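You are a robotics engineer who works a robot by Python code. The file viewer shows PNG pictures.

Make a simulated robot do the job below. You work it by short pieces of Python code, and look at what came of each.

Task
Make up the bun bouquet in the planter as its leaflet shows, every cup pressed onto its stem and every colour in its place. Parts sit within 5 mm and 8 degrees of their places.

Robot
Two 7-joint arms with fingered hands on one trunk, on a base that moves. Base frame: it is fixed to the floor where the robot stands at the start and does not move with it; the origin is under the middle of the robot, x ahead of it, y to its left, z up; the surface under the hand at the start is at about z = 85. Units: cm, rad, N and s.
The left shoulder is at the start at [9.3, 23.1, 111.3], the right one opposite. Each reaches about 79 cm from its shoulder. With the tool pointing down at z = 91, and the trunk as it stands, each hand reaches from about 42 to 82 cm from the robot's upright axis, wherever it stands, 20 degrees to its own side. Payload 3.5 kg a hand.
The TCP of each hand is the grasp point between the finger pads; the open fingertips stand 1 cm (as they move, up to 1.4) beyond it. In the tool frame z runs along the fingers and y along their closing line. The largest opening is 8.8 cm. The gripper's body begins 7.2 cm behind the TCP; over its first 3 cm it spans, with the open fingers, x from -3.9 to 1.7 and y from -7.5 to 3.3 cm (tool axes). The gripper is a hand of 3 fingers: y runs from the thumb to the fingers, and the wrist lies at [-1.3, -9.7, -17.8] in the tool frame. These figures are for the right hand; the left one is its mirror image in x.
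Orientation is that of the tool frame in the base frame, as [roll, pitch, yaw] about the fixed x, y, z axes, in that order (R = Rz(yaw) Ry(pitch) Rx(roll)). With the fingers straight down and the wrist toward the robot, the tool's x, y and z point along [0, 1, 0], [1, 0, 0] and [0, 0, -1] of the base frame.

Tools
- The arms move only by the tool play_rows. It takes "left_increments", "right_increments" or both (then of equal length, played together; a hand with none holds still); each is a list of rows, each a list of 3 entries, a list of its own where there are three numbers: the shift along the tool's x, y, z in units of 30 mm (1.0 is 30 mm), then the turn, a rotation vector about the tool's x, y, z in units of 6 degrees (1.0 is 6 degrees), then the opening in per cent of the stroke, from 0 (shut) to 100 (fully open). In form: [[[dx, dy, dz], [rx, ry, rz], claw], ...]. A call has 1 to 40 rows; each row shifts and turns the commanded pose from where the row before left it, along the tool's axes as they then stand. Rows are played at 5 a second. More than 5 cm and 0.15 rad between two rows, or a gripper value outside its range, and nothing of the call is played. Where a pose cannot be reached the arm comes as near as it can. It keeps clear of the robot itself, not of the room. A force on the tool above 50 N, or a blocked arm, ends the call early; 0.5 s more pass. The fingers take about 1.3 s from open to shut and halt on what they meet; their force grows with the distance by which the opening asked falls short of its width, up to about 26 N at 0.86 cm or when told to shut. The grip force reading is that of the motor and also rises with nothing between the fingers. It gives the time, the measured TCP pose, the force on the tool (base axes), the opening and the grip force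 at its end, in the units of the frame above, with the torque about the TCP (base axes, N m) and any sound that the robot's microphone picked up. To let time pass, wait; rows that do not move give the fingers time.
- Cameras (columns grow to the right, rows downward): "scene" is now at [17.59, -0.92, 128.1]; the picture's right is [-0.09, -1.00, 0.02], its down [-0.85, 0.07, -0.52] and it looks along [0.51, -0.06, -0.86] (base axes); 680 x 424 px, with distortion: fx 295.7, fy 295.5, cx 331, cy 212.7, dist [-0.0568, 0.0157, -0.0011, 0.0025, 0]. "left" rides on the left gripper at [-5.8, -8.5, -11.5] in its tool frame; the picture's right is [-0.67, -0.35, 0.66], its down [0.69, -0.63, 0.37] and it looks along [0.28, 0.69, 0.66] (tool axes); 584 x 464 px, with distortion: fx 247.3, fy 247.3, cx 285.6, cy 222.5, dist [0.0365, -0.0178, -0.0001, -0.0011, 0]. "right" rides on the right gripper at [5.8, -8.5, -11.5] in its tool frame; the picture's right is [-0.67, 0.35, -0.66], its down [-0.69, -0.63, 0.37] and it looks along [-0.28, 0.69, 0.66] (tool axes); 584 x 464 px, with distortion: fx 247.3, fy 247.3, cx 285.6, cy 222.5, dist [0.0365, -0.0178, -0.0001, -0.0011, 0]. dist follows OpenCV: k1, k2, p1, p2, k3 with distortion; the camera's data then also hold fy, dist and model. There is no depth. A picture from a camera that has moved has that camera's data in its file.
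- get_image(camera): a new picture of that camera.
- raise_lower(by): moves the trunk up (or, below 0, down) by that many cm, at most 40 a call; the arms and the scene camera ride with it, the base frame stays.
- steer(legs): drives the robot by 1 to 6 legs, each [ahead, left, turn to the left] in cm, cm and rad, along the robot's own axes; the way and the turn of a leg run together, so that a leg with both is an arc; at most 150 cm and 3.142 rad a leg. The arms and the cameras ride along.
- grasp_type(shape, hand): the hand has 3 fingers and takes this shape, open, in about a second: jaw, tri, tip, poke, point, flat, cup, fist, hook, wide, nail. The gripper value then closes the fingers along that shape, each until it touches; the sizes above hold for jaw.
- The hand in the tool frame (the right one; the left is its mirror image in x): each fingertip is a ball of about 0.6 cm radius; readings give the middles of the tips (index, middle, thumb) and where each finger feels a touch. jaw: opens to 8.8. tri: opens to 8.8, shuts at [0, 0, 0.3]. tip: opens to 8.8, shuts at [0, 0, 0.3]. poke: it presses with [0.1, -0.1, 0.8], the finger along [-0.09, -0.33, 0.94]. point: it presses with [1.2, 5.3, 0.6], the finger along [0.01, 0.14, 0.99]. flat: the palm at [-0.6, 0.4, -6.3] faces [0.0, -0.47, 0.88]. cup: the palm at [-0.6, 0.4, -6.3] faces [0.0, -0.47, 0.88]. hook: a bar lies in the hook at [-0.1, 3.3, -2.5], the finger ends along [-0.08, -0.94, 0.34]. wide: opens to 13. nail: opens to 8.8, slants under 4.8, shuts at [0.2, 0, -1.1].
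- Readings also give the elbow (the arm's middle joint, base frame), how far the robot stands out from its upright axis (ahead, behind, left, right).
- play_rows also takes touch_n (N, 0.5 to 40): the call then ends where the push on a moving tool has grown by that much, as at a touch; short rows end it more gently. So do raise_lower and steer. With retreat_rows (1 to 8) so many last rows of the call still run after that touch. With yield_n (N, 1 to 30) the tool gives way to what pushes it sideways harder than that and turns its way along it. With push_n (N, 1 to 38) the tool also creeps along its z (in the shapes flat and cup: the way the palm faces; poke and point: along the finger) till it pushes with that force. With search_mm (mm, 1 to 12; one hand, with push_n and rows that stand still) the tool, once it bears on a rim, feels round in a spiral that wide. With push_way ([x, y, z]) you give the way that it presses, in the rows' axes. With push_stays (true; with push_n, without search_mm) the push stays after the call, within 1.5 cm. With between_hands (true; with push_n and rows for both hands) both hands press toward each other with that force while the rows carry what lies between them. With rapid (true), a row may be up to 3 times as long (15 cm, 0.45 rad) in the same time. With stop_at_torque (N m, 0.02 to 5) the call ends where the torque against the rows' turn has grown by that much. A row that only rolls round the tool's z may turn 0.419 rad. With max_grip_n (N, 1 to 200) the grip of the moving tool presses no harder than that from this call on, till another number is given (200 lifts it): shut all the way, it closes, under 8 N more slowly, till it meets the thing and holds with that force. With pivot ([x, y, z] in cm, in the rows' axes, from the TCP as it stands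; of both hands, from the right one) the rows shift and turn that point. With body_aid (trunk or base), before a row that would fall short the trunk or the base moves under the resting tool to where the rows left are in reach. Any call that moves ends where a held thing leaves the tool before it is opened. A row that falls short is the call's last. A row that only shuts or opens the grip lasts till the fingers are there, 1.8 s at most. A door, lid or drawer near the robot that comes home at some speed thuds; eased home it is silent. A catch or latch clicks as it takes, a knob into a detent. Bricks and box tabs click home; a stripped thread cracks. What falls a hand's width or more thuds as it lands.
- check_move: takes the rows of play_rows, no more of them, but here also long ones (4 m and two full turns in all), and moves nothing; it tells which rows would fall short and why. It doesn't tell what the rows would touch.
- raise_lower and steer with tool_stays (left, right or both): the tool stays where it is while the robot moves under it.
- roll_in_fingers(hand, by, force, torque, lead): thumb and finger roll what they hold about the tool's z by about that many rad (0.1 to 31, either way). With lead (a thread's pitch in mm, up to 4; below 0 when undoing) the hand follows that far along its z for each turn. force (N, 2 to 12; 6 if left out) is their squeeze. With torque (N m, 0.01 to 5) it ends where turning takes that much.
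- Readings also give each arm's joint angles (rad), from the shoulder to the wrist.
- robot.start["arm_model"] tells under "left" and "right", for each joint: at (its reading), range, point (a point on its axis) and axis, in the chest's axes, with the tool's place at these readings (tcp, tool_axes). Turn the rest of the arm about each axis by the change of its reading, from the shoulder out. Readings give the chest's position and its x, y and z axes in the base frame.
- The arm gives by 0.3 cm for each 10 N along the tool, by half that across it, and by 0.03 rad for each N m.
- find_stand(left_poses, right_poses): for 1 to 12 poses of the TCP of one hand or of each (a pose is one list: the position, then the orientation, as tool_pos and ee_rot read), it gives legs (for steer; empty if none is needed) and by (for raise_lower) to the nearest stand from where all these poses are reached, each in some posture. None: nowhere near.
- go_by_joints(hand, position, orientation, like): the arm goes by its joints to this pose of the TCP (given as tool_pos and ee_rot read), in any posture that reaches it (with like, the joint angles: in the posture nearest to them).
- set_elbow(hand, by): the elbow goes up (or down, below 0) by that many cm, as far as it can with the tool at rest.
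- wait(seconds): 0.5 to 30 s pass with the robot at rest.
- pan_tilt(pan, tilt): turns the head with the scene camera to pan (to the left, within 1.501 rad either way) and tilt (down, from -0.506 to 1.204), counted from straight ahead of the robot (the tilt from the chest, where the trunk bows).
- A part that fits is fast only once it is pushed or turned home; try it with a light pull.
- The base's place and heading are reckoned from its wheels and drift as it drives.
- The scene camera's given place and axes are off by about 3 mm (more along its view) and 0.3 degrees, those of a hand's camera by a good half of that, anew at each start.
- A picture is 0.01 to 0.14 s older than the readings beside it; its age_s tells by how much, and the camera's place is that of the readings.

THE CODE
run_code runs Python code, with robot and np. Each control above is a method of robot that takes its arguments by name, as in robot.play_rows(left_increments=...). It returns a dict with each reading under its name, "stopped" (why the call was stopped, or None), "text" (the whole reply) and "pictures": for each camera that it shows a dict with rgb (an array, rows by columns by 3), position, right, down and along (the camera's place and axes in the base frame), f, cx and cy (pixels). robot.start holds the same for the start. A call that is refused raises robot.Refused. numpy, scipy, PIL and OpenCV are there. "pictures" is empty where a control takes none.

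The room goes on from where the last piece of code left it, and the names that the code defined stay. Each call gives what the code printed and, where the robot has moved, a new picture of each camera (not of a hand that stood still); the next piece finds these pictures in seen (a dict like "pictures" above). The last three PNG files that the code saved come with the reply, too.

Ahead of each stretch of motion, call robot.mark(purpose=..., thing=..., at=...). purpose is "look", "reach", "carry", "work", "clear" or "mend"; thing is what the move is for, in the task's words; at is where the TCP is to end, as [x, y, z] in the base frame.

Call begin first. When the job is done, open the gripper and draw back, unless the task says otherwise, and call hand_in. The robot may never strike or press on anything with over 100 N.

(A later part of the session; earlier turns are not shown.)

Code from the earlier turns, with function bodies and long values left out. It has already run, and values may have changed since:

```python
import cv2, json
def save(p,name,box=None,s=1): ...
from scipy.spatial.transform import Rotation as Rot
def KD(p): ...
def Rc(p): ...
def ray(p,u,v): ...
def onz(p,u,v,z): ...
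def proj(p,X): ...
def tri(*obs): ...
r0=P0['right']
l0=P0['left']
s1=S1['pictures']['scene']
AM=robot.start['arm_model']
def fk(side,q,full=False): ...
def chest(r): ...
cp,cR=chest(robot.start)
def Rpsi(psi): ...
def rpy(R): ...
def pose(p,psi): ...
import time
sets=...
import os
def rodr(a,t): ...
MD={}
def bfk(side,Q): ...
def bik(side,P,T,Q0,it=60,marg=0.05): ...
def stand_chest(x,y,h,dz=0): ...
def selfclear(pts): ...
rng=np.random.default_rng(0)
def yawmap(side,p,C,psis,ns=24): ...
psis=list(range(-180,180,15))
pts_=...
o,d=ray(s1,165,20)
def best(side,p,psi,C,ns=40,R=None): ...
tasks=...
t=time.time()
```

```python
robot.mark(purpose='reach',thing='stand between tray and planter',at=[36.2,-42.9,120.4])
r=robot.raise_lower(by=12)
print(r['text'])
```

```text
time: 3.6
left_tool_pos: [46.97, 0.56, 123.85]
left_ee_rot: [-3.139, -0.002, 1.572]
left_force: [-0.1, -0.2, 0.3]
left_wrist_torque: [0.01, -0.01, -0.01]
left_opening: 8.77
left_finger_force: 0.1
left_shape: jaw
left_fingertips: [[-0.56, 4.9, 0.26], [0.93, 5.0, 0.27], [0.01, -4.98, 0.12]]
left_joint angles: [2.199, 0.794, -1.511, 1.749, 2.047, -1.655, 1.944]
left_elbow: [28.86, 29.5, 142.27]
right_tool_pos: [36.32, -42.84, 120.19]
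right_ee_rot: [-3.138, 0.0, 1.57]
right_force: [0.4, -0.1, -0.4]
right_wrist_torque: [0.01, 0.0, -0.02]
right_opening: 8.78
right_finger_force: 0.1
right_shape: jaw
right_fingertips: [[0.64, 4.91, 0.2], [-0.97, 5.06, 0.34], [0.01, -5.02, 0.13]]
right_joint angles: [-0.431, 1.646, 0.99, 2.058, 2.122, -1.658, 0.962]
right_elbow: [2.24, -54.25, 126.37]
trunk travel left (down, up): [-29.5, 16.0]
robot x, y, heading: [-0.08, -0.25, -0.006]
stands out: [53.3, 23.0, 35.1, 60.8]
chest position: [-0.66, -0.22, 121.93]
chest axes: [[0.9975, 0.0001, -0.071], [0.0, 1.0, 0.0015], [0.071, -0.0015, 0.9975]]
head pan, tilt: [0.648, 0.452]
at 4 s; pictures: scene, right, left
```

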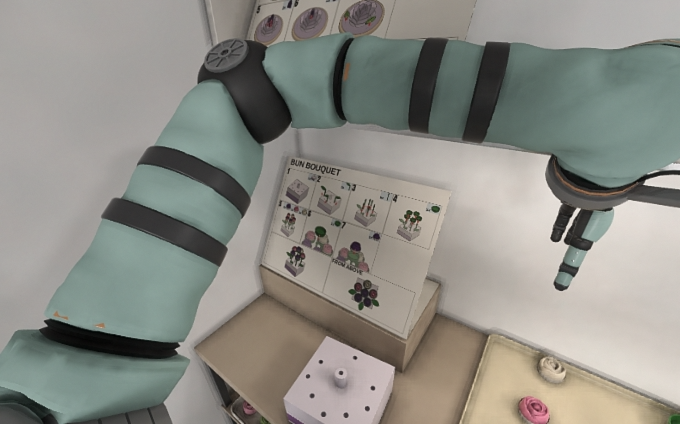

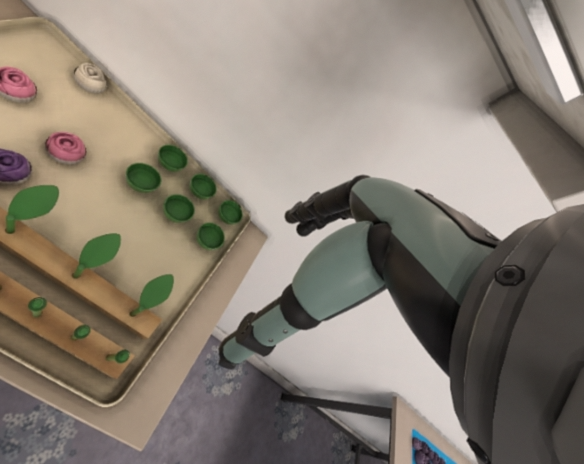

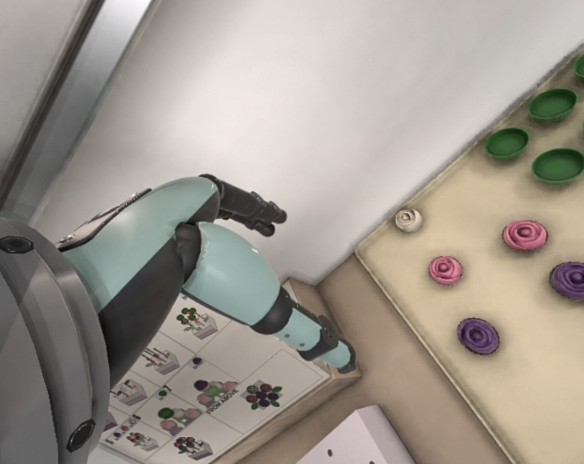

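```python
s2=seen['scene'];l2=seen['left'];r2=seen['right']
def stack(cam,n=6):
    ps=[robot.get_image(camera=cam)['pictures'][cam] for i in range(n)]
    p=dict(ps[-1]);p['rgb']=np.mean([q['rgb'] for q in ps],0).round().astype(np.uint8);return p
s2=stack('scene');l2=stack('left')
def rect(p,O,U,V,w,h,ppc):
    u,v=np.meshgrid(np.arange(int(w*ppc))/ppc,np.arange(int(h*ppc))/ppc)
    X=np.array(O)+u[...,None]*np.array(U)+v[...,None]*np.array(V)
    K,D=KD(p);Xc=(X-np.array(p['position']))@Rc(p)
    x=Xc[...,0]/Xc[...,2];y=Xc[...,1]/Xc[...,2];r2_=x*x+y*y;k=1+D[0]*r2_+D[1]*r2_**2
    xd=x*k+2*D[2]*x*y+D[3]*(r2_+2*x*x);yd=y*k+D[2]*(r2_+2*y*y)+2*D[3]*x*y
    mx=(K[0,0]*xd+K[0,2]).astype(np.float32);my=(K[1,1]*yd+K[1,2]).astype(np.float32)
    mx[(Xc[...,2]<0)|(r2_>3)]=-100
    return cv2.remap(p['rgb'],mx,my,cv2.INTER_CUBIC)
up=np.array([np.sin(np.radians(26)),0,np.cos(np.radians(26))])
LO=np.array([48.2,61,95.6])+up*33
save(rect(s2,LO,[0,-1,0],-up,44,34,30),'a.png')
save(rect(l2,LO,[0,-1,0],-up,44,34,30),'b.png')
save(s2,'c.png',(190,0,520,170),4)
```

```text
at 4 s; pictures: a.png, b.png, c.png
```

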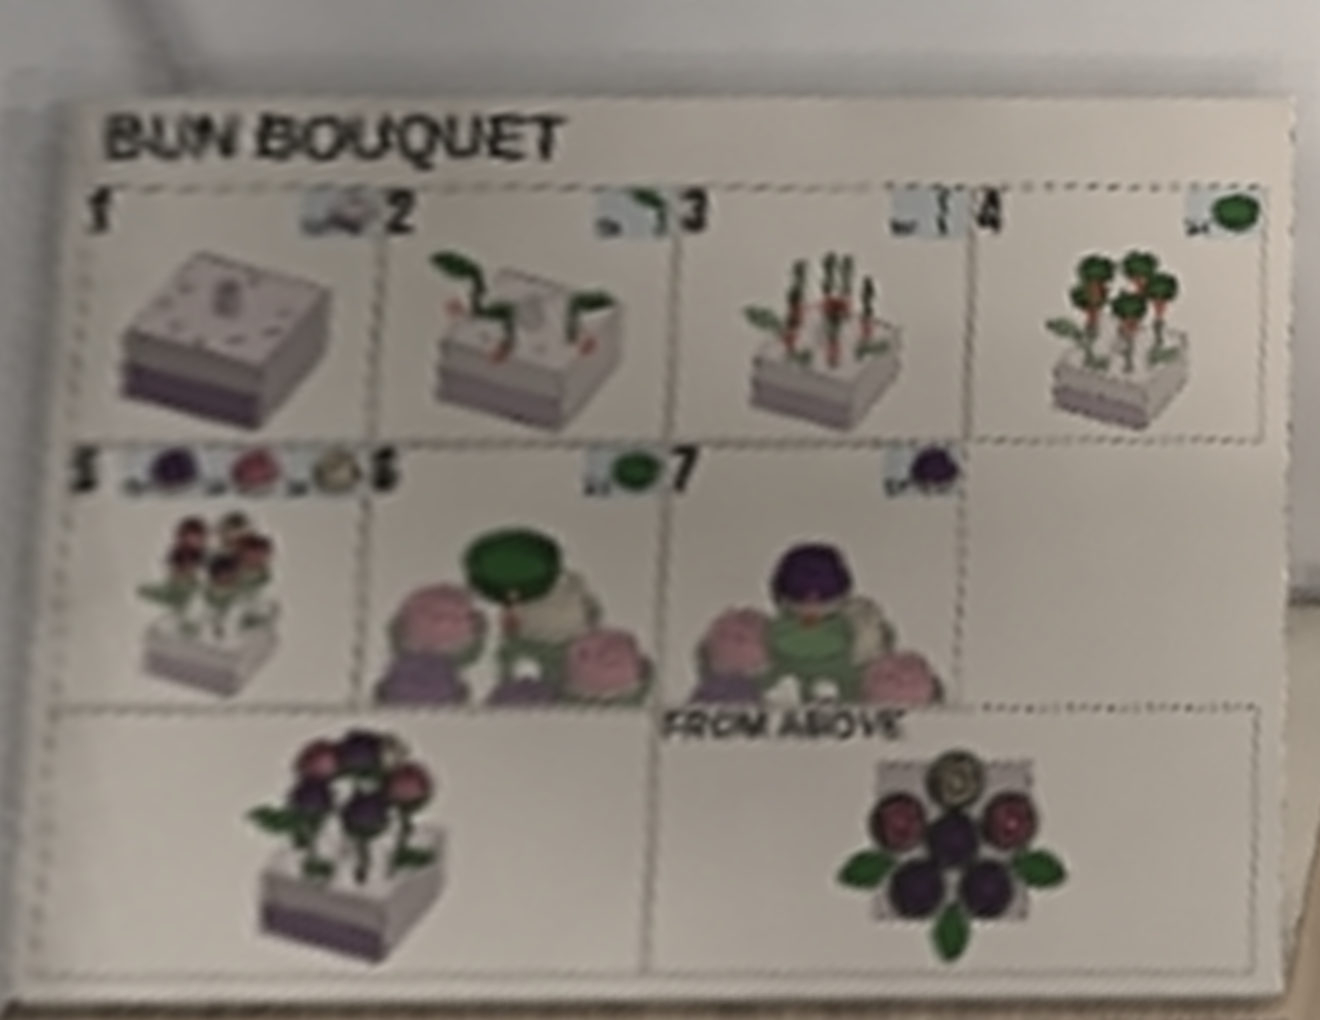

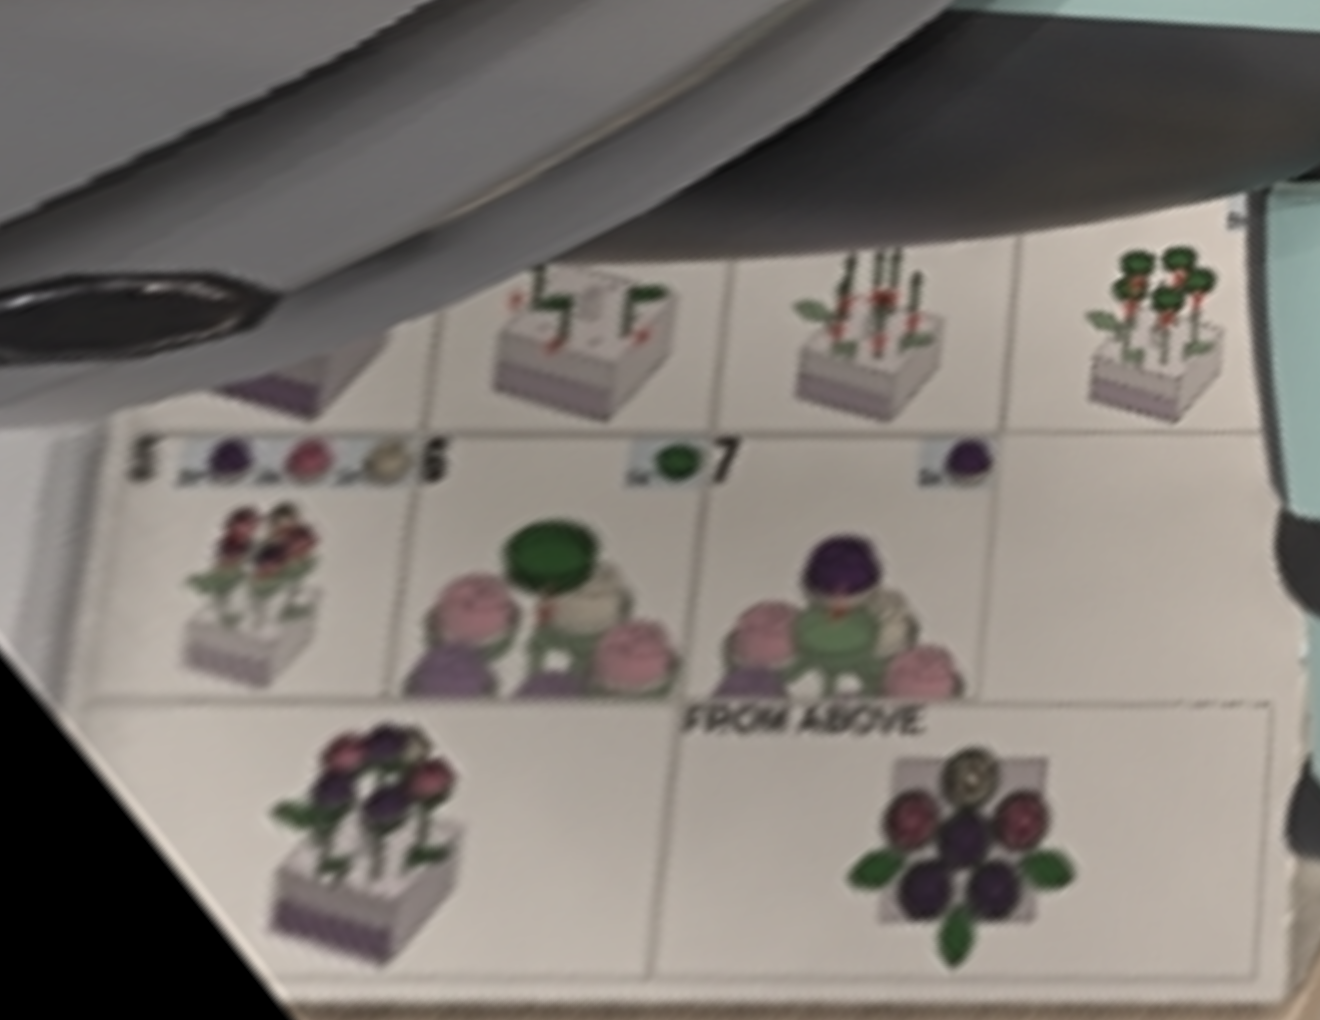

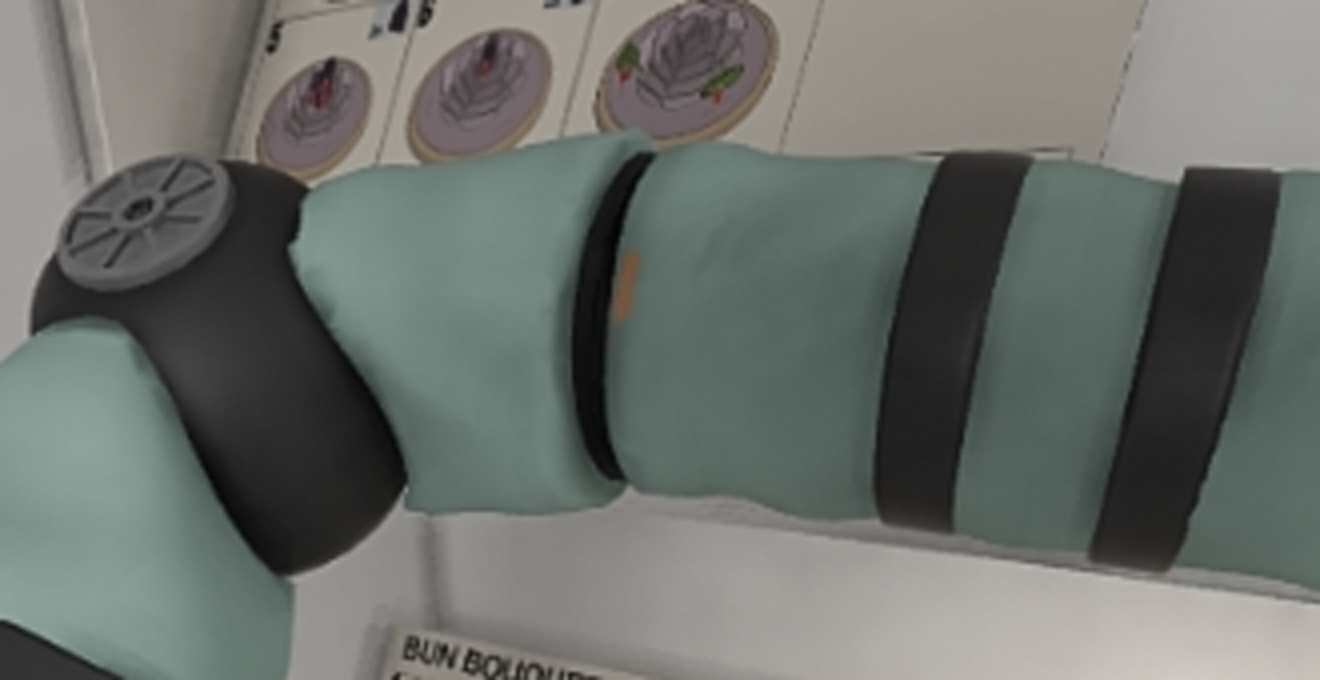

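```python
cp2,cR2=chest(r)
def stand_chest(x,y,h,dz=0):
    Rz=Rot.from_euler('z',h).as_matrix()
    return Rz@np.array([-0.6,0,121.9+dz])+np.array([x,y,0]),Rz@cR2
print(' '*22,' '.join(k[0].rjust(6) for k in tasks))
for st in [(-3,5,0.26),(-5,5,0.26),(-7,3,0.26),(-3,5,0.1),(-3,8,0.1),(-3,3,0.0),(-3,8,0.0),(-5,0,0.26),(-5,0,0.4),(0,0,0),(0,0,0.26)]:
    C=stand_chest(*st)
    print(str(st).ljust(22),' '.join(('%.2f'%max(best('right',p,a,C,60)[0] for a in A)).rjust(6) for k,p,A in tasks))
for k,v in sets.items():
    print(k,robot.find_stand(right_poses=v)['text'])
# shelf
print(onz(s2,297,128,135),onz(s2,520,150,135))
o,d=ray(s2,297,128);print(o+d*(68.2-o[0])/d[0]);o,d=ray(s2,520,150);print(o+d*(68.2-o[0])/d[0])
o,d=ray(s1,165,20);print(o+d*(61-o[1])/d[1])
```

```text
stem1  stem6 leaf1+ leaf2- leaf3-  cupFR  cupFL   bunW   bunN    ctr    far   left     nl     nr  right     lf     ll     lr
(-3, 5, 0.26)            0.26   0.56   0.60  -9.00   0.10   0.89   1.16   1.17   0.32   0.63   0.76   0.84   0.73   0.35   0.62   0.55   0.49   0.08
(-5, 5, 0.26)            0.33   0.61   0.67   0.05   0.12   0.69   1.04   1.14   0.37   0.68   0.82   0.87   0.74   0.39   0.68   0.60   0.55   0.09
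(-7, 3, 0.26)            0.36   0.63   0.71  -9.00   0.05   0.53   0.90   1.06   0.44   0.80   0.74   0.80   0.70   0.50   0.81   0.71   0.50   0.09
(-3, 5, 0.1)             0.35   0.61   0.70   0.16   0.05   0.56   0.93   0.98   0.42   0.76   0.68   0.69   0.61   0.46   0.77   0.68   0.37   0.09
(-3, 8, 0.1)             0.40   0.72   0.67   0.07   0.27   0.31   0.91   1.10   0.45   0.67   0.69   0.72   0.66   0.36   0.70   0.58   0.42   0.05
(-3, 3, 0.0)             0.40   0.66   0.75   0.26  -9.00   0.16   0.72   0.88   0.49   0.65   0.53   0.41   0.46   0.44   0.80   0.60   0.17   0.09
(-3, 8, 0.0)             0.46   0.76   0.67   0.06   0.29  -9.00   0.68   0.98   0.52   0.75   0.69   0.65   0.59   0.41   0.80   0.66   0.33   0.09
(-5, 0, 0.26)            0.26   0.64   0.59   0.32  -9.00   0.86   1.06   1.11   0.36   0.85   0.73   0.72   0.66   0.58   0.83   0.77   0.37   0.09
(-5, 0, 0.4)             0.22   0.60   0.52   0.05  -9.00   1.04   1.12   1.18   0.27   0.74   0.74   0.76   0.80   0.47   0.68   0.65   0.53   0.09
(0, 0, 0)                0.26   0.62   0.59   0.05   0.05   0.84   0.99   0.91   0.38   0.64   0.38   0.41   0.40   0.30   0.78   0.49   0.07   0.09
(0, 0, 0.26)             0.11   0.52   0.41   0.05   0.05   1.21   1.14   1.08   0.19   0.75   0.70   0.68   0.66   0.41   0.66   0.66   0.33   0.10
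A legs: None
by: None
B legs: [[0.0, 7.5, 0.0]]
by: 0.0
[ 44.21  38.19 135.  ] [ 48.17   7.98 135.  ]
[ 68.2   61.48 127.51]
[ 68.2    9.39 129.4 ]
[ 46.82  61.   133.48]
at 4 s; pictures: scene
```

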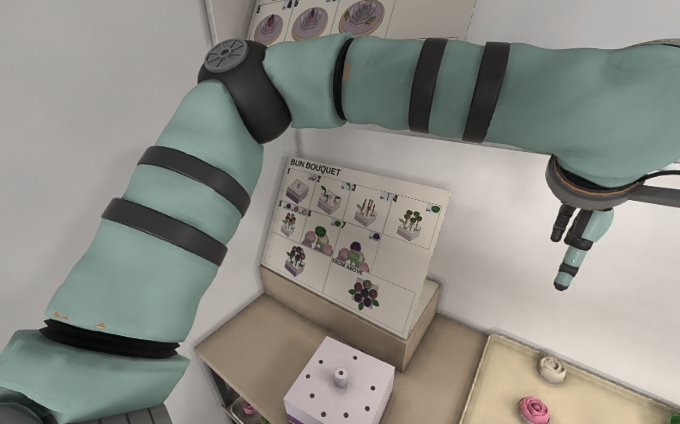

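```python
for u,v in [(350,126),(440,137),(520,150)]:
    o,d=ray(s2,u,v);print('scene',o,'slope dz/dx',d[2]/d[0])
for u,v in [(155,0),(85,105),(20,205),(100,0),(50,80),(0,150)]:
    o,d=ray(l2,u,v);print('left',o,(u,v),'slope',d[2]/d[0],d[1]/d[0])
for u,v in [(490,110),(555,205),(430,0),(515,88),(500,0),(545,95)]:
    o,d=ray(r2,u,v);print('right',o,(u,v),'slope',d[2]/d[0],d[1]/d[0])
save(l2,'a.png',(0,0,300,260),3);save(r2,'b.png',(380,0,584,260),3)
```

```text
scene [ 10.36   5.33 145.57] slope dz/dx -0.27387648900787914
scene [ 10.36   5.33 145.57] slope dz/dx -0.272621399286007
scene [ 10.36   5.33 145.57] slope dz/dx -0.27957501090640485
left [ 38.37  -5.21 135.23] (155, 0) slope -0.003406467690562585 0.020776765026545435
left [ 38.37  -5.21 135.23] (85, 105) slope 0.02049630008505517 0.3962742148560751
left [ 38.37  -5.21 135.23] (20, 205) slope 0.04524744311853736 0.8562445292514853
left [ 38.37  -5.21 135.23] (100, 0) slope 0.09192455281640881 0.11651283880750338
left [ 38.37  -5.21 135.23] (50, 80) slope 0.11068776009501383 0.38241203311870675
left [ 38.37  -5.21 135.23] (0, 150) slope 0.14345303332095322 0.6689458021883457
right [ 27.91 -37.01 131.77] (490, 110) slope 0.026004843039513545 -0.4141061204630291
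right [ 27.91 -37.01 131.77] (555, 205) slope 0.058582573864817813 -0.8574161299466054
right [ 27.91 -37.01 131.77] (430, 0) slope 0.02416869471295589 -0.04294483009958007
right [ 27.91 -37.01 131.77] (515, 88) slope 0.09608855823395628 -0.39140569598846014
right [ 27.91 -37.01 131.77] (500, 0) slope 0.14273834849590272 -0.16002698856128514
right [ 27.91 -37.01 131.77] (545, 95) slope 0.1448838792051132 -0.45655574324210685
at 4 s; pictures: a.png, b.png
```

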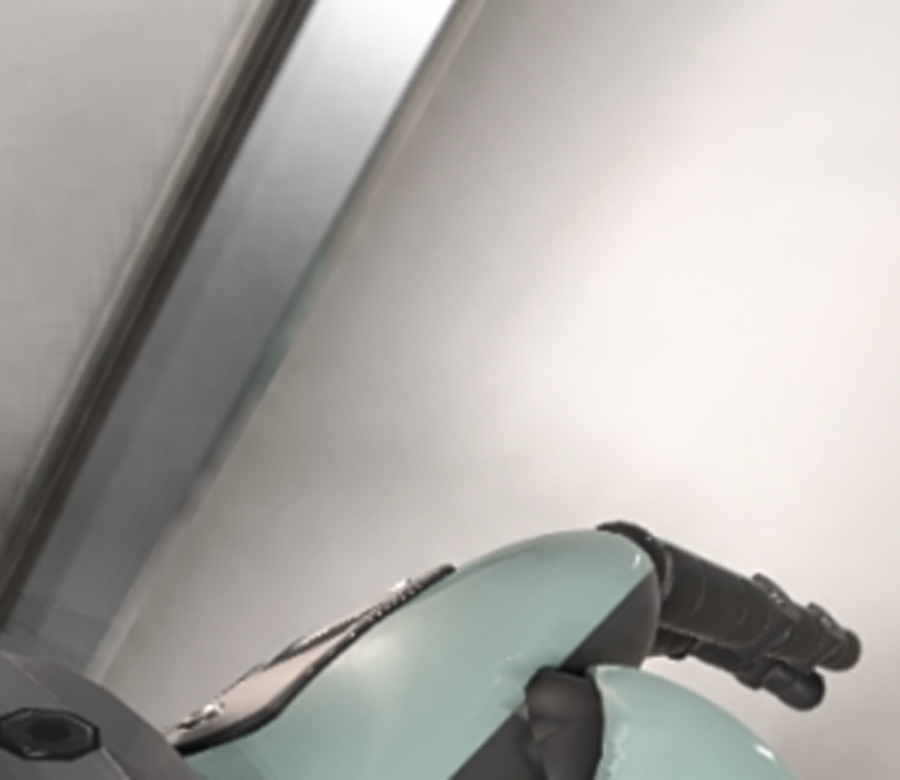

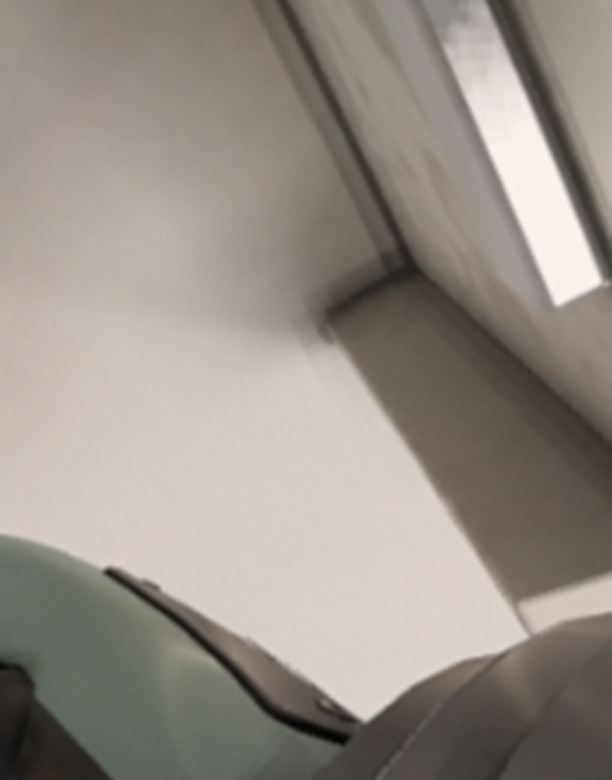

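```python
A2=[pose((31.5,-18,95),75),pose((31.5,-43,95),45),pose((63.5,-43,87),-45),pose((63.5,-27,87),-45),pose((62.6,-7.4,88),10),pose((32,-12,88),80),
 pose((34,23,115),45),pose((40,23,107),10),pose((36,29,107),60),pose((29,27,107),-25),pose((28,20,107),35),pose((35,17,107),90)]
print(robot.find_stand(right_poses=A2)['text'])
# hand mask for the left camera
im=l2['rgb'];mk=np.zeros(im.shape[:2],np.uint8)
cv2.fillPoly(mk,[np.array([(0,210),(60,235),(145,185),(215,170),(290,205),(280,240),(250,240),(290,290),(360,345),(350,378),(250,335),(185,300),(110,390),(90,464),(0,464)])],1)
mk=cv2.dilate(mk,np.ones((15,15),np.uint8))
CAM={'left':dict(p=np.array([-5.8,-8.5,-11.5])),'right':dict(p=np.array([5.8,-8.5,-11.5]))}
def Rof(r,s): return Rot.from_euler('xyz',r[s+'_ee_rot']).as_matrix()
for s,p in (('left',l0),('right',r0)):
    T=Rof(robot.start,s);CAM[s]['R']=T.T@Rc(p);CAM[s]['p']=T.T@(p['position']-np.array(robot.start[s+'_tool_pos']));CAM[s]['pic']=p;print(CAM[s]['p'],CAM[s]['R'])
def vcam(s,P,T):
    p=dict(CAM[s]['pic']);M=T@CAM[s]['R'];p.update(position=np.array(P)+T@CAM[s]['p'],right=M[:,0],down=M[:,1],along=M[:,2]);return p
ctr=np.array([33.7,23,0])
tg=np.array([ctr+[rr*np.cos(a),rr*np.sin(a),z] for rr,z in ((8,95),(9,106),(8,113),(12,100)) for a in np.arange(8)*np.pi/4])
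C=stand_chest(-5,3,0.26)
res=[];t=time.time()
cands=[]
for it in range(60000):
    P=np.array([rng.uniform(12,42),rng.uniform(38,54),rng.uniform(92,118)])
    T=Rpsi(rng.uniform(-120,40))@Rot.from_rotvec([rng.uniform(-0.2,1.2),0,0]).as_matrix()@Rot.from_rotvec([0,rng.uniform(-0.7,0.7),0]).as_matrix()
    body=P+np.array([[0,5,1],[0,-5,1],[0,4,-9],[-1.3*-1,-9.7,-17.8],[-5.8,-8.5,-11.5]])@T.T
    if np.linalg.norm((body-ctr)[:,:2],axis=1).min()<19 or body[:,1].max()>53 or body[:,0].max()>42 or body[:,2].min()<90: continue
    c=P+T@CAM['left']['p'];Xc=(tg-c)@(T@CAM['left']['R'])
    if Xc[:,2].min()<3: continue
    uv=Xc[:,:2]/Xc[:,2:]*247.3+[285.6,222.5]
    ins=(uv[:,0]>5)&(uv[:,0]<579)&(uv[:,1]>5)&(uv[:,1]<459)
    vis=ins.copy();vis[ins]=mk[uv[ins,1].astype(int),uv[ins,0].astype(int)]==0
    if vis.sum()>=30 and 104<c[2]<122: cands.append((P,T,c,vis.sum()))
print(len(cands),time.time()-t)
cp_,cR_=C;m=MD['left'];ns=10
for P,T,c,v in cands[:400]:
    Q0=np.array([0.2,0.5,0,1.8,1.0,-1.0,1.5])+rng.normal(0,0.8,(ns,7))
    Q,err,pts=bik('left',np.tile(cR_.T@(P-cp_),(ns,1)),np.tile(cR_.T@T,(ns,1,1)),np.clip(Q0,m['lo'],m['hi']),40,0.15)
    el=cp_+pts[:,3]@cR_.T
    ok=(err<0.3)&(el[:,1]<50)&(el[:,2]<122)&(selfclear(pts)>1)
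    if ok.any():
        i=np.argmax(ok);res.append((np.linalg.norm(c-ctr-[0,0,102]),P,T,c,Q[i],el[i],v))
res.sort(key=lambda x:x[0])
for x in res[:15]: print(round(x[0],1),x[1],np.array(rpy(x[2])),'cam',x[3],x[4],'el',x[5],x[6])
```

```text
legs: [[-7.5, -7.5, 0.0], [0.0, 0.0, 1.047]]
by: 0.0
[ -5.77  -8.66 -11.42] [[-0.67  0.68  0.28]
 [-0.35 -0.63  0.69]
 [ 0.65  0.37  0.66]]
[  5.82  -8.39 -11.49] [[-0.67 -0.69 -0.28]
 [ 0.35 -0.63  0.7 ]
 [-0.65  0.37  0.66]]
33 4.852039575576782
35.0 [ 18.69  42.75 103.14] [3.01 0.69 1.69] cam [  8.47  43.62 114.69] [ 0.14  0.27  0.81  2.29  2.2  -2.45  1.17] el [-6.34 37.8  93.42] 31
37.7 [ 19.39  42.34 109.8 ] [3.   0.14 1.03] cam [  8.43  43.89 120.57] [ 0.36  0.64  0.61  2.25  2.66 -2.71  1.03] el [ -2.14  47.94 100.33] 31
37.7 [ 22.65  45.5  112.1 ] [2.95 0.02 1.11] cam [ 10.59  45.29 121.76] [ 0.46  0.63  0.63  2.18  2.5  -2.71  0.94] el [  0.78  48.18 101.49] 30
37.9 [ 23.31  45.81 110.5 ] [ 3.13 -0.54  0.52] cam [  9.59  48.   117.25] [ 0.41  0.6   0.59  2.27  2.41 -2.64  0.13] el [ -0.29  47.31 100.26] 30
40.6 [ 19.94  46.36 112.4 ] [ 3.09 -0.45  0.68] cam [  6.42  47.22 119.81] [ 0.38  0.7   0.68  2.31  2.58 -2.71  0.42] el [ -2.08  49.36 101.8 ] 32
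41.3 [ 18.21  46.59 109.92] [ 3.01 -0.47  0.69] cam [  4.26  48.15 116.37] [ 0.29  0.57  0.8   2.35  2.6  -2.71  0.29] el [-3.85 46.29 98.53] 31
42.4 [ 16.4   44.8  112.22] [ 2.98 -0.3   0.78] cam [  3.13  46.28 119.98] [ 0.29  0.7   0.79  2.36  2.71 -2.66  0.56] el [ -4.9   49.2  101.07] 30
43.0 [ 18.59  47.32 113.95] [ 2.91 -0.67  0.66] cam [  3.76  49.69 117.58] [ 0.38  0.55  0.91  2.34  2.67 -2.71  0.16] el [-1.4  46.33 99.08] 32
at 4 s; pictures: scene
```

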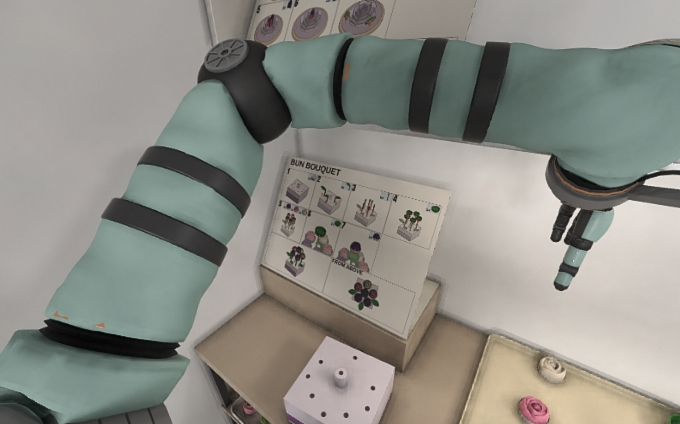

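```python
cur=r['robot x, y, heading']
def virt(p,T,st):
    Rs=Rot.from_euler('z',st[2]).as_matrix();Rk=Rot.from_euler('z',cur[2]).as_matrix()
    return Rk@Rs.T@(np.array(p,float)-[st[0],st[1],0])+[cur[0],cur[1],0],Rk@Rs.T@T
def okat(p,psi,st,side='right',T=None):
    P,T=virt(p,Rpsi(psi) if T is None else T,st)
    a=robot.find_stand(**{side+'_poses':[P.tolist()+rpy(T)]})
    return a['legs']==[] and a['by']==0
psis=list(range(-120,166,15))
t=time.time()
for st in [(-5,3,0.26),(-7,-2,0.5)]:
    print(st);print(' '*7,''.join('0' if a==0 else '|' if a%90==0 else ' ' for a in psis))
    for k,p,A in tasks:
        print(k.ljust(7),''.join('#' if okat(p,a,st) else '.' for a in psis),A)
print(time.time()-t)
```

```text
(-5, 3, 0.26)
          |     0     |     
stem1   ##.#......########## [30, 60, 90]
stem6   #################### [0, 30, 60]
leaf1+  #################### [90]
leaf2-  ##################.. [-90]
leaf3-  ##############...... [-90]
cupFR   .................... [-45]
cupFL   .................... [-45, 45]
bunW    .................... [0, 30]
bunN    ##..################ [30, 60, 90]
ctr     ........###......... [30, 60]
far     .................... [-7, 15]
left    .................... [65]
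nl      ........#######..... [-25, 120]
nr      ......##########.... [30]
right   ......###########... [80, 100]
lf      .......#.######..... [83]
ll      ...........##....... [11]
lr      .....#############.. [-25]
(-7, -2, 0.5)
          |     0     |     
stem1   ###.........######## [30, 60, 90]
stem6   #################### [0, 30, 60]
leaf1+  #################### [90]
leaf2-  #################### [-90]
leaf3-  ################...# [-90]
cupFR   .................... [-45]
cupFL   .................... [-45, 45]
bunW    .................... [0, 30]
bunN    ###..############### [30, 60, 90]
ctr     ..............#..... [30, 60]
far     ...........###...... [-7, 15]
left    .................... [65]
nl      .........###........ [-25, 120]
nr      ......############.. [30]
right   .........########... [80, 100]
lf      ........#########... [83]
ll      ...........##....... [11]
lr      ......############.. [-25]
179.65930461883545
at 4 s; pictures: scene
```

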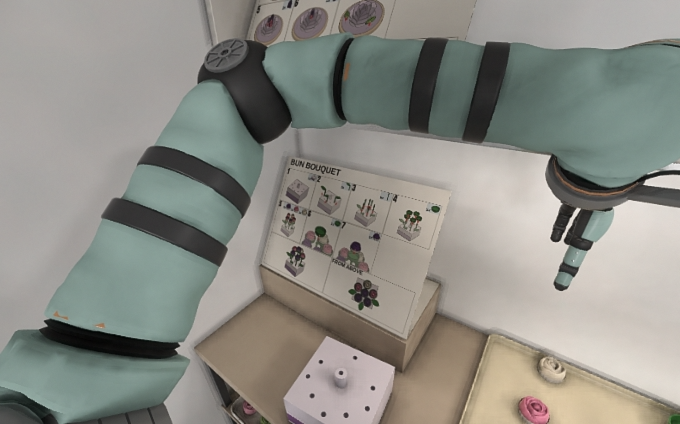

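```python
def rows_from(P,T,wps):
    rows=[]
    for (p,R,g) in wps:
        d=T.T@(np.array(p,float)-P)/3.0;w=Rot.from_matrix(T.T@R).as_rotvec()/np.radians(6)
        rows.append([d.tolist(),w.tolist(),float(g)]);P=np.array(p,float);T=R
    return rows
P_,T_=np.array(r['right_tool_pos']),Rof(r,'right')
st=(-5,3,0.26)
for k,p,a in [('cupFR',(63.5,-43,87),-30),('cupFL',(63.5,-27,87),-20),('bunW',(62.6,-7.4,88),10),('far',(40,23,108),30),('left',(36,29,108),60),('ctr',(34,23,116),45)]:
    P,T=virt(p,Rpsi(a),st)
    x=robot.check_move(right_increments=rows_from(P_,T_,[(P,T,100)]));print(k,P,x['text'],'\n',robot.find_stand(right_poses=[P.tolist()+rpy(T)])['text'].replace('\n',' '),best('right',p,a,stand_chest(*st)))
print(x.keys())
```

```text
cupFR [ 53.92 -62.64  87.  ] every row is in reach
right fingertips at the last pose, as now bent (base frame): [[57.6, -65.7, 87.2], [56.7, -66.7, 87.1], [50.3, -59.0, 87.3]] 
 legs: [[0.0, -7.5, 0.0]] by: -20.0 (np.float64(0.8145390789673786), array([ 0.88,  0.43,  1.13,  0.85, -0.11, -1.17,  0.22]), array([ 30.14, -24.  , 105.44]))
cupFL [ 58.12 -47.2   87.  ] every row is in reach
right fingertips at the last pose, as now bent (base frame): [[62.3, -49.5, 87.2], [61.6, -50.7, 87.1], [53.9, -44.2, 87.3]] 
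 legs: [] by: -20.0 (np.float64(1.1475884271351127), array([ 0.7 ,  0.95, -0.61,  1.18,  0.94, -1.23,  1.31]), array([ 27.41, -34.94, 109.08]))
bunW [ 62.41 -28.05  88.  ] every row is in reach
right fingertips at the last pose, as now bent (base frame): [[67.2, -27.9, 88.2], [67.2, -29.3, 88.1], [57.3, -27.5, 88.3]] 
 legs: [] by: -10.0 (np.float64(1.123095485293636), array([ 0.92,  0.79, -0.87,  1.24,  1.02, -1.13,  1.07]), array([ 31.38, -28.46, 109.86]))
far [ 48.59   7.22 108.  ] right hand would fall short: row 1 (row 1: the arm would meet the other arm; short by 7.4 cm and 0.035 rad; the last pose is in reach with the trunk moved by 5.0 cm; with body_aid the robot looks for a place from which the rows are in reach)
right fingertips at the last pose, as now bent (base frame): [[53.0, 9.0, 108.2], [53.4, 7.7, 108.1], [43.5, 6.0, 108.2]] 
 legs: [[0.0, 7.5, 0.0]] by: 10.0 (np.float64(0.8564197587166176), array([ 1.66,  0.47, -1.28,  1.66,  1.51, -1.65,  1.82]), array([ 35.44, -11.49, 125.72]))
left [ 46.31  14.06 108.  ] right hand would fall short: row 1 (row 1: the arm would meet the other arm; short by 10.8 cm and 0.14 rad; the last pose is in reach with the trunk moved by 5.0 cm; with body_aid the robot looks for a place from which the rows are in reach)
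right fingertips at the last pose, as now bent (base frame): [[49.2, 18.0, 108.2], [50.3, 17.0, 108.1], [42.5, 10.6, 108.2]] 
 legs: [[0.0, 7.5, 0.0]] by: 10.0 (np.float64(0.7605056648745515), array([ 1.64,  0.36, -1.22,  1.53,  1.52, -1.35,  1.18]), array([ 34.71,  -8.61, 124.33]))
ctr [ 42.81   8.79 116.  ] right hand would fall short: row 1 (row 1: the arm would meet the other arm; short by 11.1 cm and 0.105 rad; the last pose is in reach with the trunk moved by 5.0 cm; with body_aid the robot looks for a place from which the rows are in reach)
right fingertips at the last pose, as now bent (base frame): [[46.6, 11.8, 116.1], [47.3, 10.6, 116.0], [38.2, 6.4, 116.2]] 
 legs: [] by: 10.0 (np.float64(0.7265347664835982), array([ 1.62,  0.43, -0.95,  1.79,  1.7 , -1.93,  1.69]), array([ 35.39, -11.06, 124.91]))
dict_keys(['stopped', 'text', 'right hand would fall short', 'right fingertips at the last pose, as now bent (base frame)', 'pictures'])
at 4 s; pictures: scene
```

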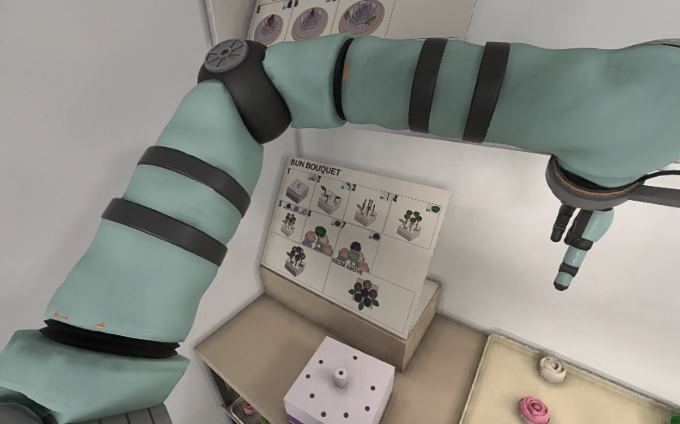

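```python
tg=np.array([ctr+[rr*np.cos(a),rr*np.sin(a),z] for rr,z in ((6.5,95),(8.5,106),(7,111)) for a in np.arange(8)*np.pi/4]+[ctr+[0,0,114]])
N=600000
P=np.stack([rng.uniform(15,42,N),rng.uniform(42,54,N),rng.uniform(92,116,N)],1)
ang=np.stack([rng.uniform(-120,40,N),rng.uniform(-0.3,1.2,N),rng.uniform(-0.9,0.9,N)],1)
T=(Rot.from_euler('xyz',np.stack([np.full(N,np.pi),np.zeros(N),np.pi/2+np.radians(ang[:,0])],1))*Rot.from_euler('XY',ang[:,1:])).as_matrix()
body=P[:,None]+np.einsum('nij,kj->nki',T,np.array([[0,5.5,1],[0,-5.5,1],[0,4,-9],[1.3,-9.7,-17.8],[-5.8,-8.5,-11.5]]))
ok=(np.linalg.norm((body-ctr)[...,:2],axis=2).min(1)>21)&(body[...,1].max(1)<53)&(body[...,0].max(1)<42)&(body[...,2].min(1)>90)&(body[...,1].min(1)>43)
P,T,ang=P[ok],T[ok],ang[ok];c=P+T@CAM['left']['p']
Xc=np.einsum('nki,nij->nkj',tg[None]-c[:,None],T@CAM['left']['R']);uv=Xc[...,:2]/np.maximum(Xc[...,2:],0.1)*250+[285.6,222.5]
ins=(uv[...,0]>5)&(uv[...,0]<579)&(uv[...,1]>5)&(uv[...,1]<459)&(Xc[...,2]>3)
vis=ins&(mk[np.clip(uv[...,1],0,463).astype(int),np.clip(uv[...,0],0,583).astype(int)]==0)
ok=(vis.sum(1)>=24)&(c[:,2]>103)&(c[:,2]<122)
P,T,ang,c=P[ok],T[ok],ang[ok],c[ok];print(len(P))
o=np.argsort(np.linalg.norm(c-ctr-[0,0,102],axis=1))[:500];P,T,ang,c=P[o],T[o],ang[o],c[o]
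ns=12;Q0=np.array([0.3,0.5,0.5,2.0,2.0,-1.8,1.0])+rng.normal(0,0.8,(ns*len(P),7))
Q,err,pts=bik('left',np.repeat((P-cp_)@cR_,ns,0),np.repeat(cR_.T@T,ns,0),np.clip(Q0,m['lo'],m['hi']),40,0.12)
el=cp_+pts[:,3]@cR_.T
ok=((err<0.3)&(el[:,1]<50)&(el[:,2]<122)&(selfclear(pts)>1)).reshape(-1,ns)
LC=[]
for i in np.where(ok.any(1))[0][:20]:
    j=i*ns+ok[i].argmax();LC.append((P[i],T[i],Q[j]));print(round(np.linalg.norm(c[i]-ctr-[0,0,102]),1),P[i],ang[i],'cam',c[i],Q[j],'el',el[j])
```

```text
13
34.4 [ 23.16  43.97 109.  ] [ 0.46 -0.16 -0.41] cam [ 12.57  43.09 120.21] [ 0.41  0.43  0.69  2.24  2.35 -2.74  1.34] el [ 1.   43.35 97.59]
40.2 [ 16.6   44.85 110.21] [-13.93  -0.25  -0.19] cam [  4.64  44.24 119.97] [ 0.23  0.58  0.84  2.34  2.51 -2.56  0.99] el [-5.96 46.44 98.4 ]
40.7 [ 20.01  46.95 113.33] [-44.38  -0.26   0.42] cam [  5.58  47.16 118.84] [ 0.28  0.69  0.77  2.32  2.3  -2.29  0.19] el [ -5.19  48.83 100.66]
41.1 [ 17.83  46.32 111.86] [-35.44  -0.23   0.22] cam [  4.43  45.91 119.54] [ 0.33  0.61  0.82  2.34  2.61 -2.71  0.71] el [-3.18 47.58 99.76]
41.4 [ 15.79  47.68 102.16] [-48.34  -0.28   0.59] cam [  0.79  47.78 105.86] [ 0.2   0.11  1.07  2.39  2.44 -2.74 -0.14] el [-4.08 33.9  92.46]
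41.7 [ 16.33  47.96 101.53] [-53.23  -0.29   0.66] cam [  1.18  48.96 104.31] [-0.19  0.4   0.79  2.32  2.04 -1.79 -0.8 ] el [-17.34  38.72  95.27]
41.9 [ 17.67  45.9  114.32] [-32.63  -0.27   0.19] cam [  4.13  45.25 121.72] [ 0.39  0.65  0.84  2.35  2.68 -2.74  0.86] el [ -2.05  48.58 100.98]
41.9 [ 19.98  48.29 115.16] [-47.95  -0.29   0.57] cam [  5.01  48.45 118.97] [ 0.32  0.64  0.85  2.32  2.32 -2.34  0.09] el [ -3.7   48.23 100.27]
42.7 [ 16.1   48.65 108.75] [-47.09  -0.1    0.46] cam [  2.2   48.52 115.5 ] [ 0.23  0.55  0.87  2.37  2.57 -2.74  0.31] el [-5.89 45.69 97.81]
43.3 [ 16.71  47.55 114.17] [-38.55  -0.19   0.34] cam [  2.98  46.68 121.19] [ 0.34  0.7   0.86  2.35  2.68 -2.74  0.69] el [ -3.62  49.42 101.51]
43.4 [ 15.16  48.44 109.3 ] [-43.31  -0.13   0.35] cam [  1.68  48.27 116.84] [ 0.21  0.61  0.88  2.35  2.65 -2.74  0.46] el [-6.72 46.9  98.74]
44.9 [ 15.91  48.81 115.24] [-39.87  -0.21   0.39] cam [  1.88  47.92 121.62] [ 0.33  0.72  0.92  2.33  2.69 -2.71  0.6 ] el [ -4.31  49.95 101.98]
at 4 s; pictures: none, as the robot has not moved
```

```python
def evalq(Q):
    p,R,pts,axs=bfk('left',Q);P=cp_+p@cR_.T;T=cR_@R;W=cp_+pts@cR_.T
    body=P[:,None]+np.einsum('nij,kj->nki',T,np.array([[0,5.5,1],[0,-5.5,1],[0,4,-9],[1.3,-9.7,-17.8],[-5.8,-8.5,-11.5]]))
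    c=P+T@CAM['left']['p']
    pen=np.maximum(0,21-np.linalg.norm((body-ctr)[...,:2],axis=2).min(1))+np.maximum(0,body[...,1].max(1)-52)+np.maximum(0,body[...,0].max(1)-42)+np.maximum(0,91-body[...,2].min(1))+np.maximum(0,41-body[...,1].min(1))
    pen+=np.maximum(0,W[:,3,1]-49)+np.maximum(0,W[:,3,2]-118)+np.maximum(0,2-selfclear(pts))+np.maximum(0,np.abs(c[:,2]-112)-6)
    Xc=np.einsum('nki,nij->nkj',tg[None]-c[:,None],T@CAM['left']['R']);uv=Xc[...,:2]/np.maximum(Xc[...,2:],0.1)*250+[285.6,222.5]
    ins=(uv[...,0]>5)&(uv[...,0]<579)&(uv[...,1]>5)&(uv[...,1]<459)&(Xc[...,2]>3)
    vis=ins&(mk[np.clip(uv[...,1],0,463).astype(int),np.clip(uv[...,0],0,583).astype(int)]==0)
    return np.linalg.norm(c-ctr-[0,0,102],axis=1)+3*pen+1.0*(25-vis.sum(1)),P,T,c,W
LC=[]
for trial in range(6):
    Q=rng.uniform(m['lo']+0.2,m['hi']-0.2,(20000,7));Q[:,5]=-np.abs(Q[:,5]);Q[:,4]=rng.uniform(-1,2.5,20000);sg=0.4
    for it in range(16):
        s=evalq(Q)[0];E=Q[np.argsort(s)[:60]];Q=np.clip(np.repeat(E,60,0)+rng.normal(0,sg,(3600,7)),m['lo']+0.2,m['hi']-0.2);Q[:60]=E;sg*=0.8
    s,P,T,c,W=evalq(E[:1]);LC.append((P[0],T[0],E[0]));print(s,P[0],'z',T[0][:,2],'y',T[0][:,1],'cam',c[0],E[0],'el',W[0,3])
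```

```text
[32.62] [ 21.53  42.57 102.02] z [ 0.59 -0.4  -0.7 ] y [0.79 0.1  0.61] cam [  6.95  41.   106.88] [-0.07  0.11  0.72  2.31  1.83 -1.62  0.09] el [-11.72  31.62  92.01]
[32.55] [ 22.33  43.06 101.62] z [ 0.6  -0.42 -0.68] y [0.77 0.07 0.63] cam [  7.58  41.98 106.1 ] [-0.06  0.13  0.71  2.25  1.87 -1.6   0.02] el [-11.4   32.37  92.09]
[32.6] [ 22.01  42.82 101.31] z [ 0.58 -0.44 -0.69] y [0.79 0.1  0.6 ] cam [  7.41  41.79 106.24] [-0.29  0.48  0.47  2.24  1.83 -1.06 -0.07] el [-20.03  39.56  96.72]
[32.65] [ 21.95  42.69 101.29] z [ 0.57 -0.45 -0.69] y [0.8  0.11 0.59] cam [  7.44  41.8  106.51] [-0.03  0.09  0.74  2.25  1.87 -1.7   0.13] el [-10.39  31.5   91.86]
[32.54] [ 21.68  42.58 101.41] z [ 0.6  -0.41 -0.68] y [0.78 0.11 0.62] cam [  7.02  41.17 106.06] [-0.33  0.5   0.45  2.27  1.8  -0.98 -0.1 ] el [-21.24  39.55  97.3 ]
[32.47] [ 22.15  42.82 101.71] z [ 0.6  -0.41 -0.69] y [0.78 0.09 0.63] cam [  7.45  41.55 106.28] [-0.37  0.65  0.39  2.25  1.82 -0.81 -0.17] el [-22.5   42.85 100.04]
at 4 s; pictures: none, as the robot has not moved
```

```python
qa=np.array(r['left_joint angles']);PL,TL,qb=LC[1]
Q=np.array([qa+(qb-qa)*a for a in np.linspace(0,1,11)])
p,R,pts,axs=bfk('left',Q);P=cp_+p@cR_.T;W=cp_+pts@cR_.T
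for i in range(11): print(P[i],'el',W[i,3],'wr',W[i,5],(cR_@R[i])[:,2],selfclear(pts)[i].round(1))
```

```text
[ 39.9   15.83 124.03] el [ 15.04  38.95 142.29] wr [ 30.19  14.54 141.81] [ 0.  0. -1.] 15.5
[ 37.09  10.99 119.8 ] el [ 18.34  39.6  136.76] wr [ 29.9   13.37 138.63] [-0.13 -0.04 -0.99] 15.3
[ 34.18   7.44 117.79] el [ 20.35  40.27 130.49] wr [ 29.47  13.7  136.52] [-0.22 -0.1  -0.97] 15.3
[ 31.99   5.56 117.6 ] el [ 20.93  40.83 123.79] wr [ 29.26  15.7  134.97] [-0.26 -0.21 -0.94] 15.2
[ 31.03   5.69 118.41] el [ 20.01  41.15 116.97] wr [ 29.31  19.4  133.28] [-0.26 -0.36 -0.9 ] 15.0
[ 31.3    8.04 119.19] el [ 17.58  41.12 110.36] wr [ 29.21  24.57 130.77] [-0.21 -0.52 -0.83] 14.3
[ 32.29  12.57 118.95] el [ 13.73  40.62 104.32] wr [ 28.31  30.76 127.03] [-0.1  -0.67 -0.73] 12.9
[ 33.05  19.03 116.97] el [ 8.61 39.55 99.17] wr [ 25.79  37.28 122.09] [ 0.08 -0.76 -0.64] 11.0
[ 32.37  26.85 113.03] el [ 2.47 37.83 95.25] wr [ 21.03  43.32 116.48] [ 0.29 -0.76 -0.58] 8.7
[ 29.07  35.19 107.57] el [-4.34 35.44 92.82] wr [ 13.81  48.09 111.15] [ 0.49 -0.64 -0.6 ] 6.5
[ 22.33  43.06 101.62] el [-11.4   32.37  92.09] wr [  4.48  50.93 107.23] [ 0.6  -0.42 -0.68] 4.7
at 4 s; pictures: none, as the robot has not moved
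```

```python
robot.mark(purpose='reach',thing='stand between tray and planter',at=[41,-28.5,120.2])
r=robot.steer(legs=[[-4.45,3.85,0.266]])
print(r['text'])
```

```text
time: 5.5
left_tool_pos: [40.14, 15.82, 123.96]
left_ee_rot: [3.141, -0.001, 1.834]
left_force: [0.3, 0.5, 0.1]
left_wrist_torque: [-0.02, 0.02, 0.0]
left_opening: 8.77
left_finger_force: 0.0
left_shape: jaw
left_fingertips: [[-0.56, 4.9, 0.26], [0.93, 5.0, 0.27], [0.01, -4.98, 0.12]]
left_joint angles: [2.201, 0.796, -1.511, 1.749, 2.049, -1.655, 1.944]
left_elbow: [14.98, 38.8, 142.25]
right_tool_pos: [41.07, -28.9, 120.3]
right_ee_rot: [-3.139, 0.0, 1.836]
right_force: [-0.4, 0.3, -0.2]
right_wrist_torque: [-0.02, -0.02, 0.01]
right_opening: 8.78
right_finger_force: 0.0
right_shape: jaw
right_fingertips: [[0.64, 4.91, 0.2], [-0.97, 5.06, 0.34], [0.01, -5.02, 0.13]]
right_joint angles: [-0.431, 1.644, 0.995, 2.056, 2.126, -1.665, 0.962]
right_elbow: [10.91, -48.37, 126.41]
trunk travel left (down, up): [-29.5, 16.0]
robot x, y, heading: [-5.04, 2.89, 0.266]
stands out: [53.2, 23.7, 35.2, 60.7]
chest position: [-5.69, 2.78, 121.94]
chest axes: [[0.9632, 0.2593, -0.0702], [-0.2599, 0.9656, 0.001], [0.068, 0.0173, 0.9975]]
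head pan, tilt: [0.648, 0.452]
at 5 s; pictures: scene, right, left
```

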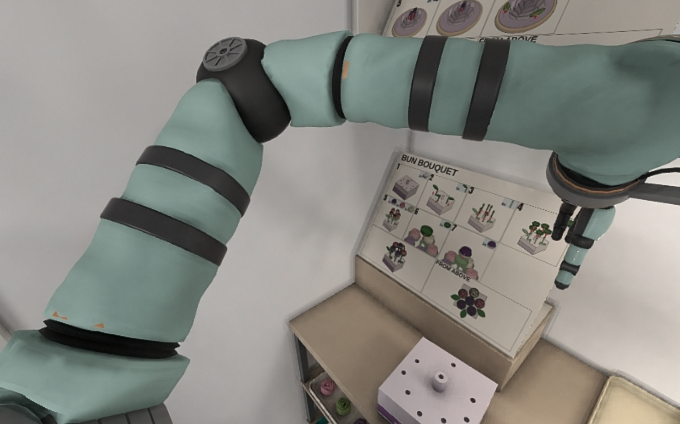

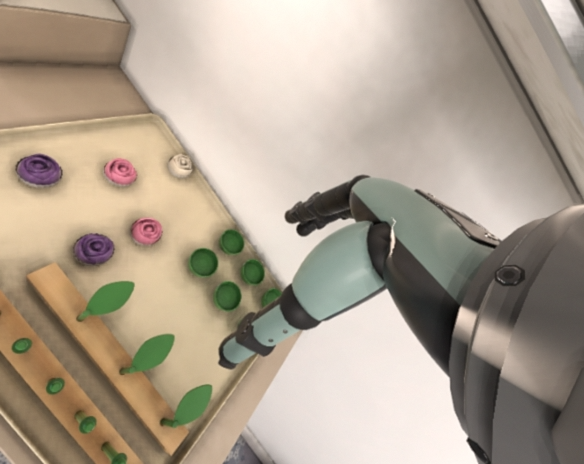

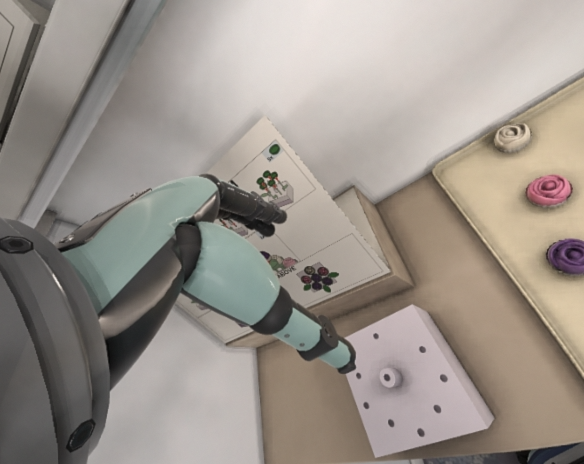

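```python
s3=stack('scene');l3=stack('left');r3=stack('right')
cp_,cR_=chest(r)
qa=np.array(r['left_joint angles'])
qm=qa+(qb-qa)*0.75
p,R,_,_=bfk('left',qm);Pm=cp_+cR_@p[0];Tm=cR_@R[0]
robot.mark(purpose='clear',thing='left hand, out of the way beside the planter',at=PL.tolist())
r=robot.go_by_joints(hand='left',position=Pm.tolist(),orientation=rpy(Tm),like=qm.tolist());print(r['stopped'],r['left_tool_pos'],r['left_joint angles'],r['left_elbow'])
if r['stopped'] is None:
    r=robot.go_by_joints(hand='left',position=PL.tolist(),orientation=rpy(TL),like=qb.tolist());print(r['stopped'],r['left_tool_pos'],r['left_joint angles'],r['left_elbow'])
    robot.mark(purpose='look',thing='planter and tray',at=r['right_tool_pos'])
    r=robot.pan_tilt(pan=-0.3,tilt=0.92);print(r['text'])
```

```text
stopped (left hand): the arm was blocked; the commanded pose is now the measured one [33.01, 21.79, 115.27] [0.773, 1.223, -0.623, 2.133, 2.309, -0.476, -0.087] [0.84, 56.04, 116.0]
at 8 s; pictures: scene, left
```

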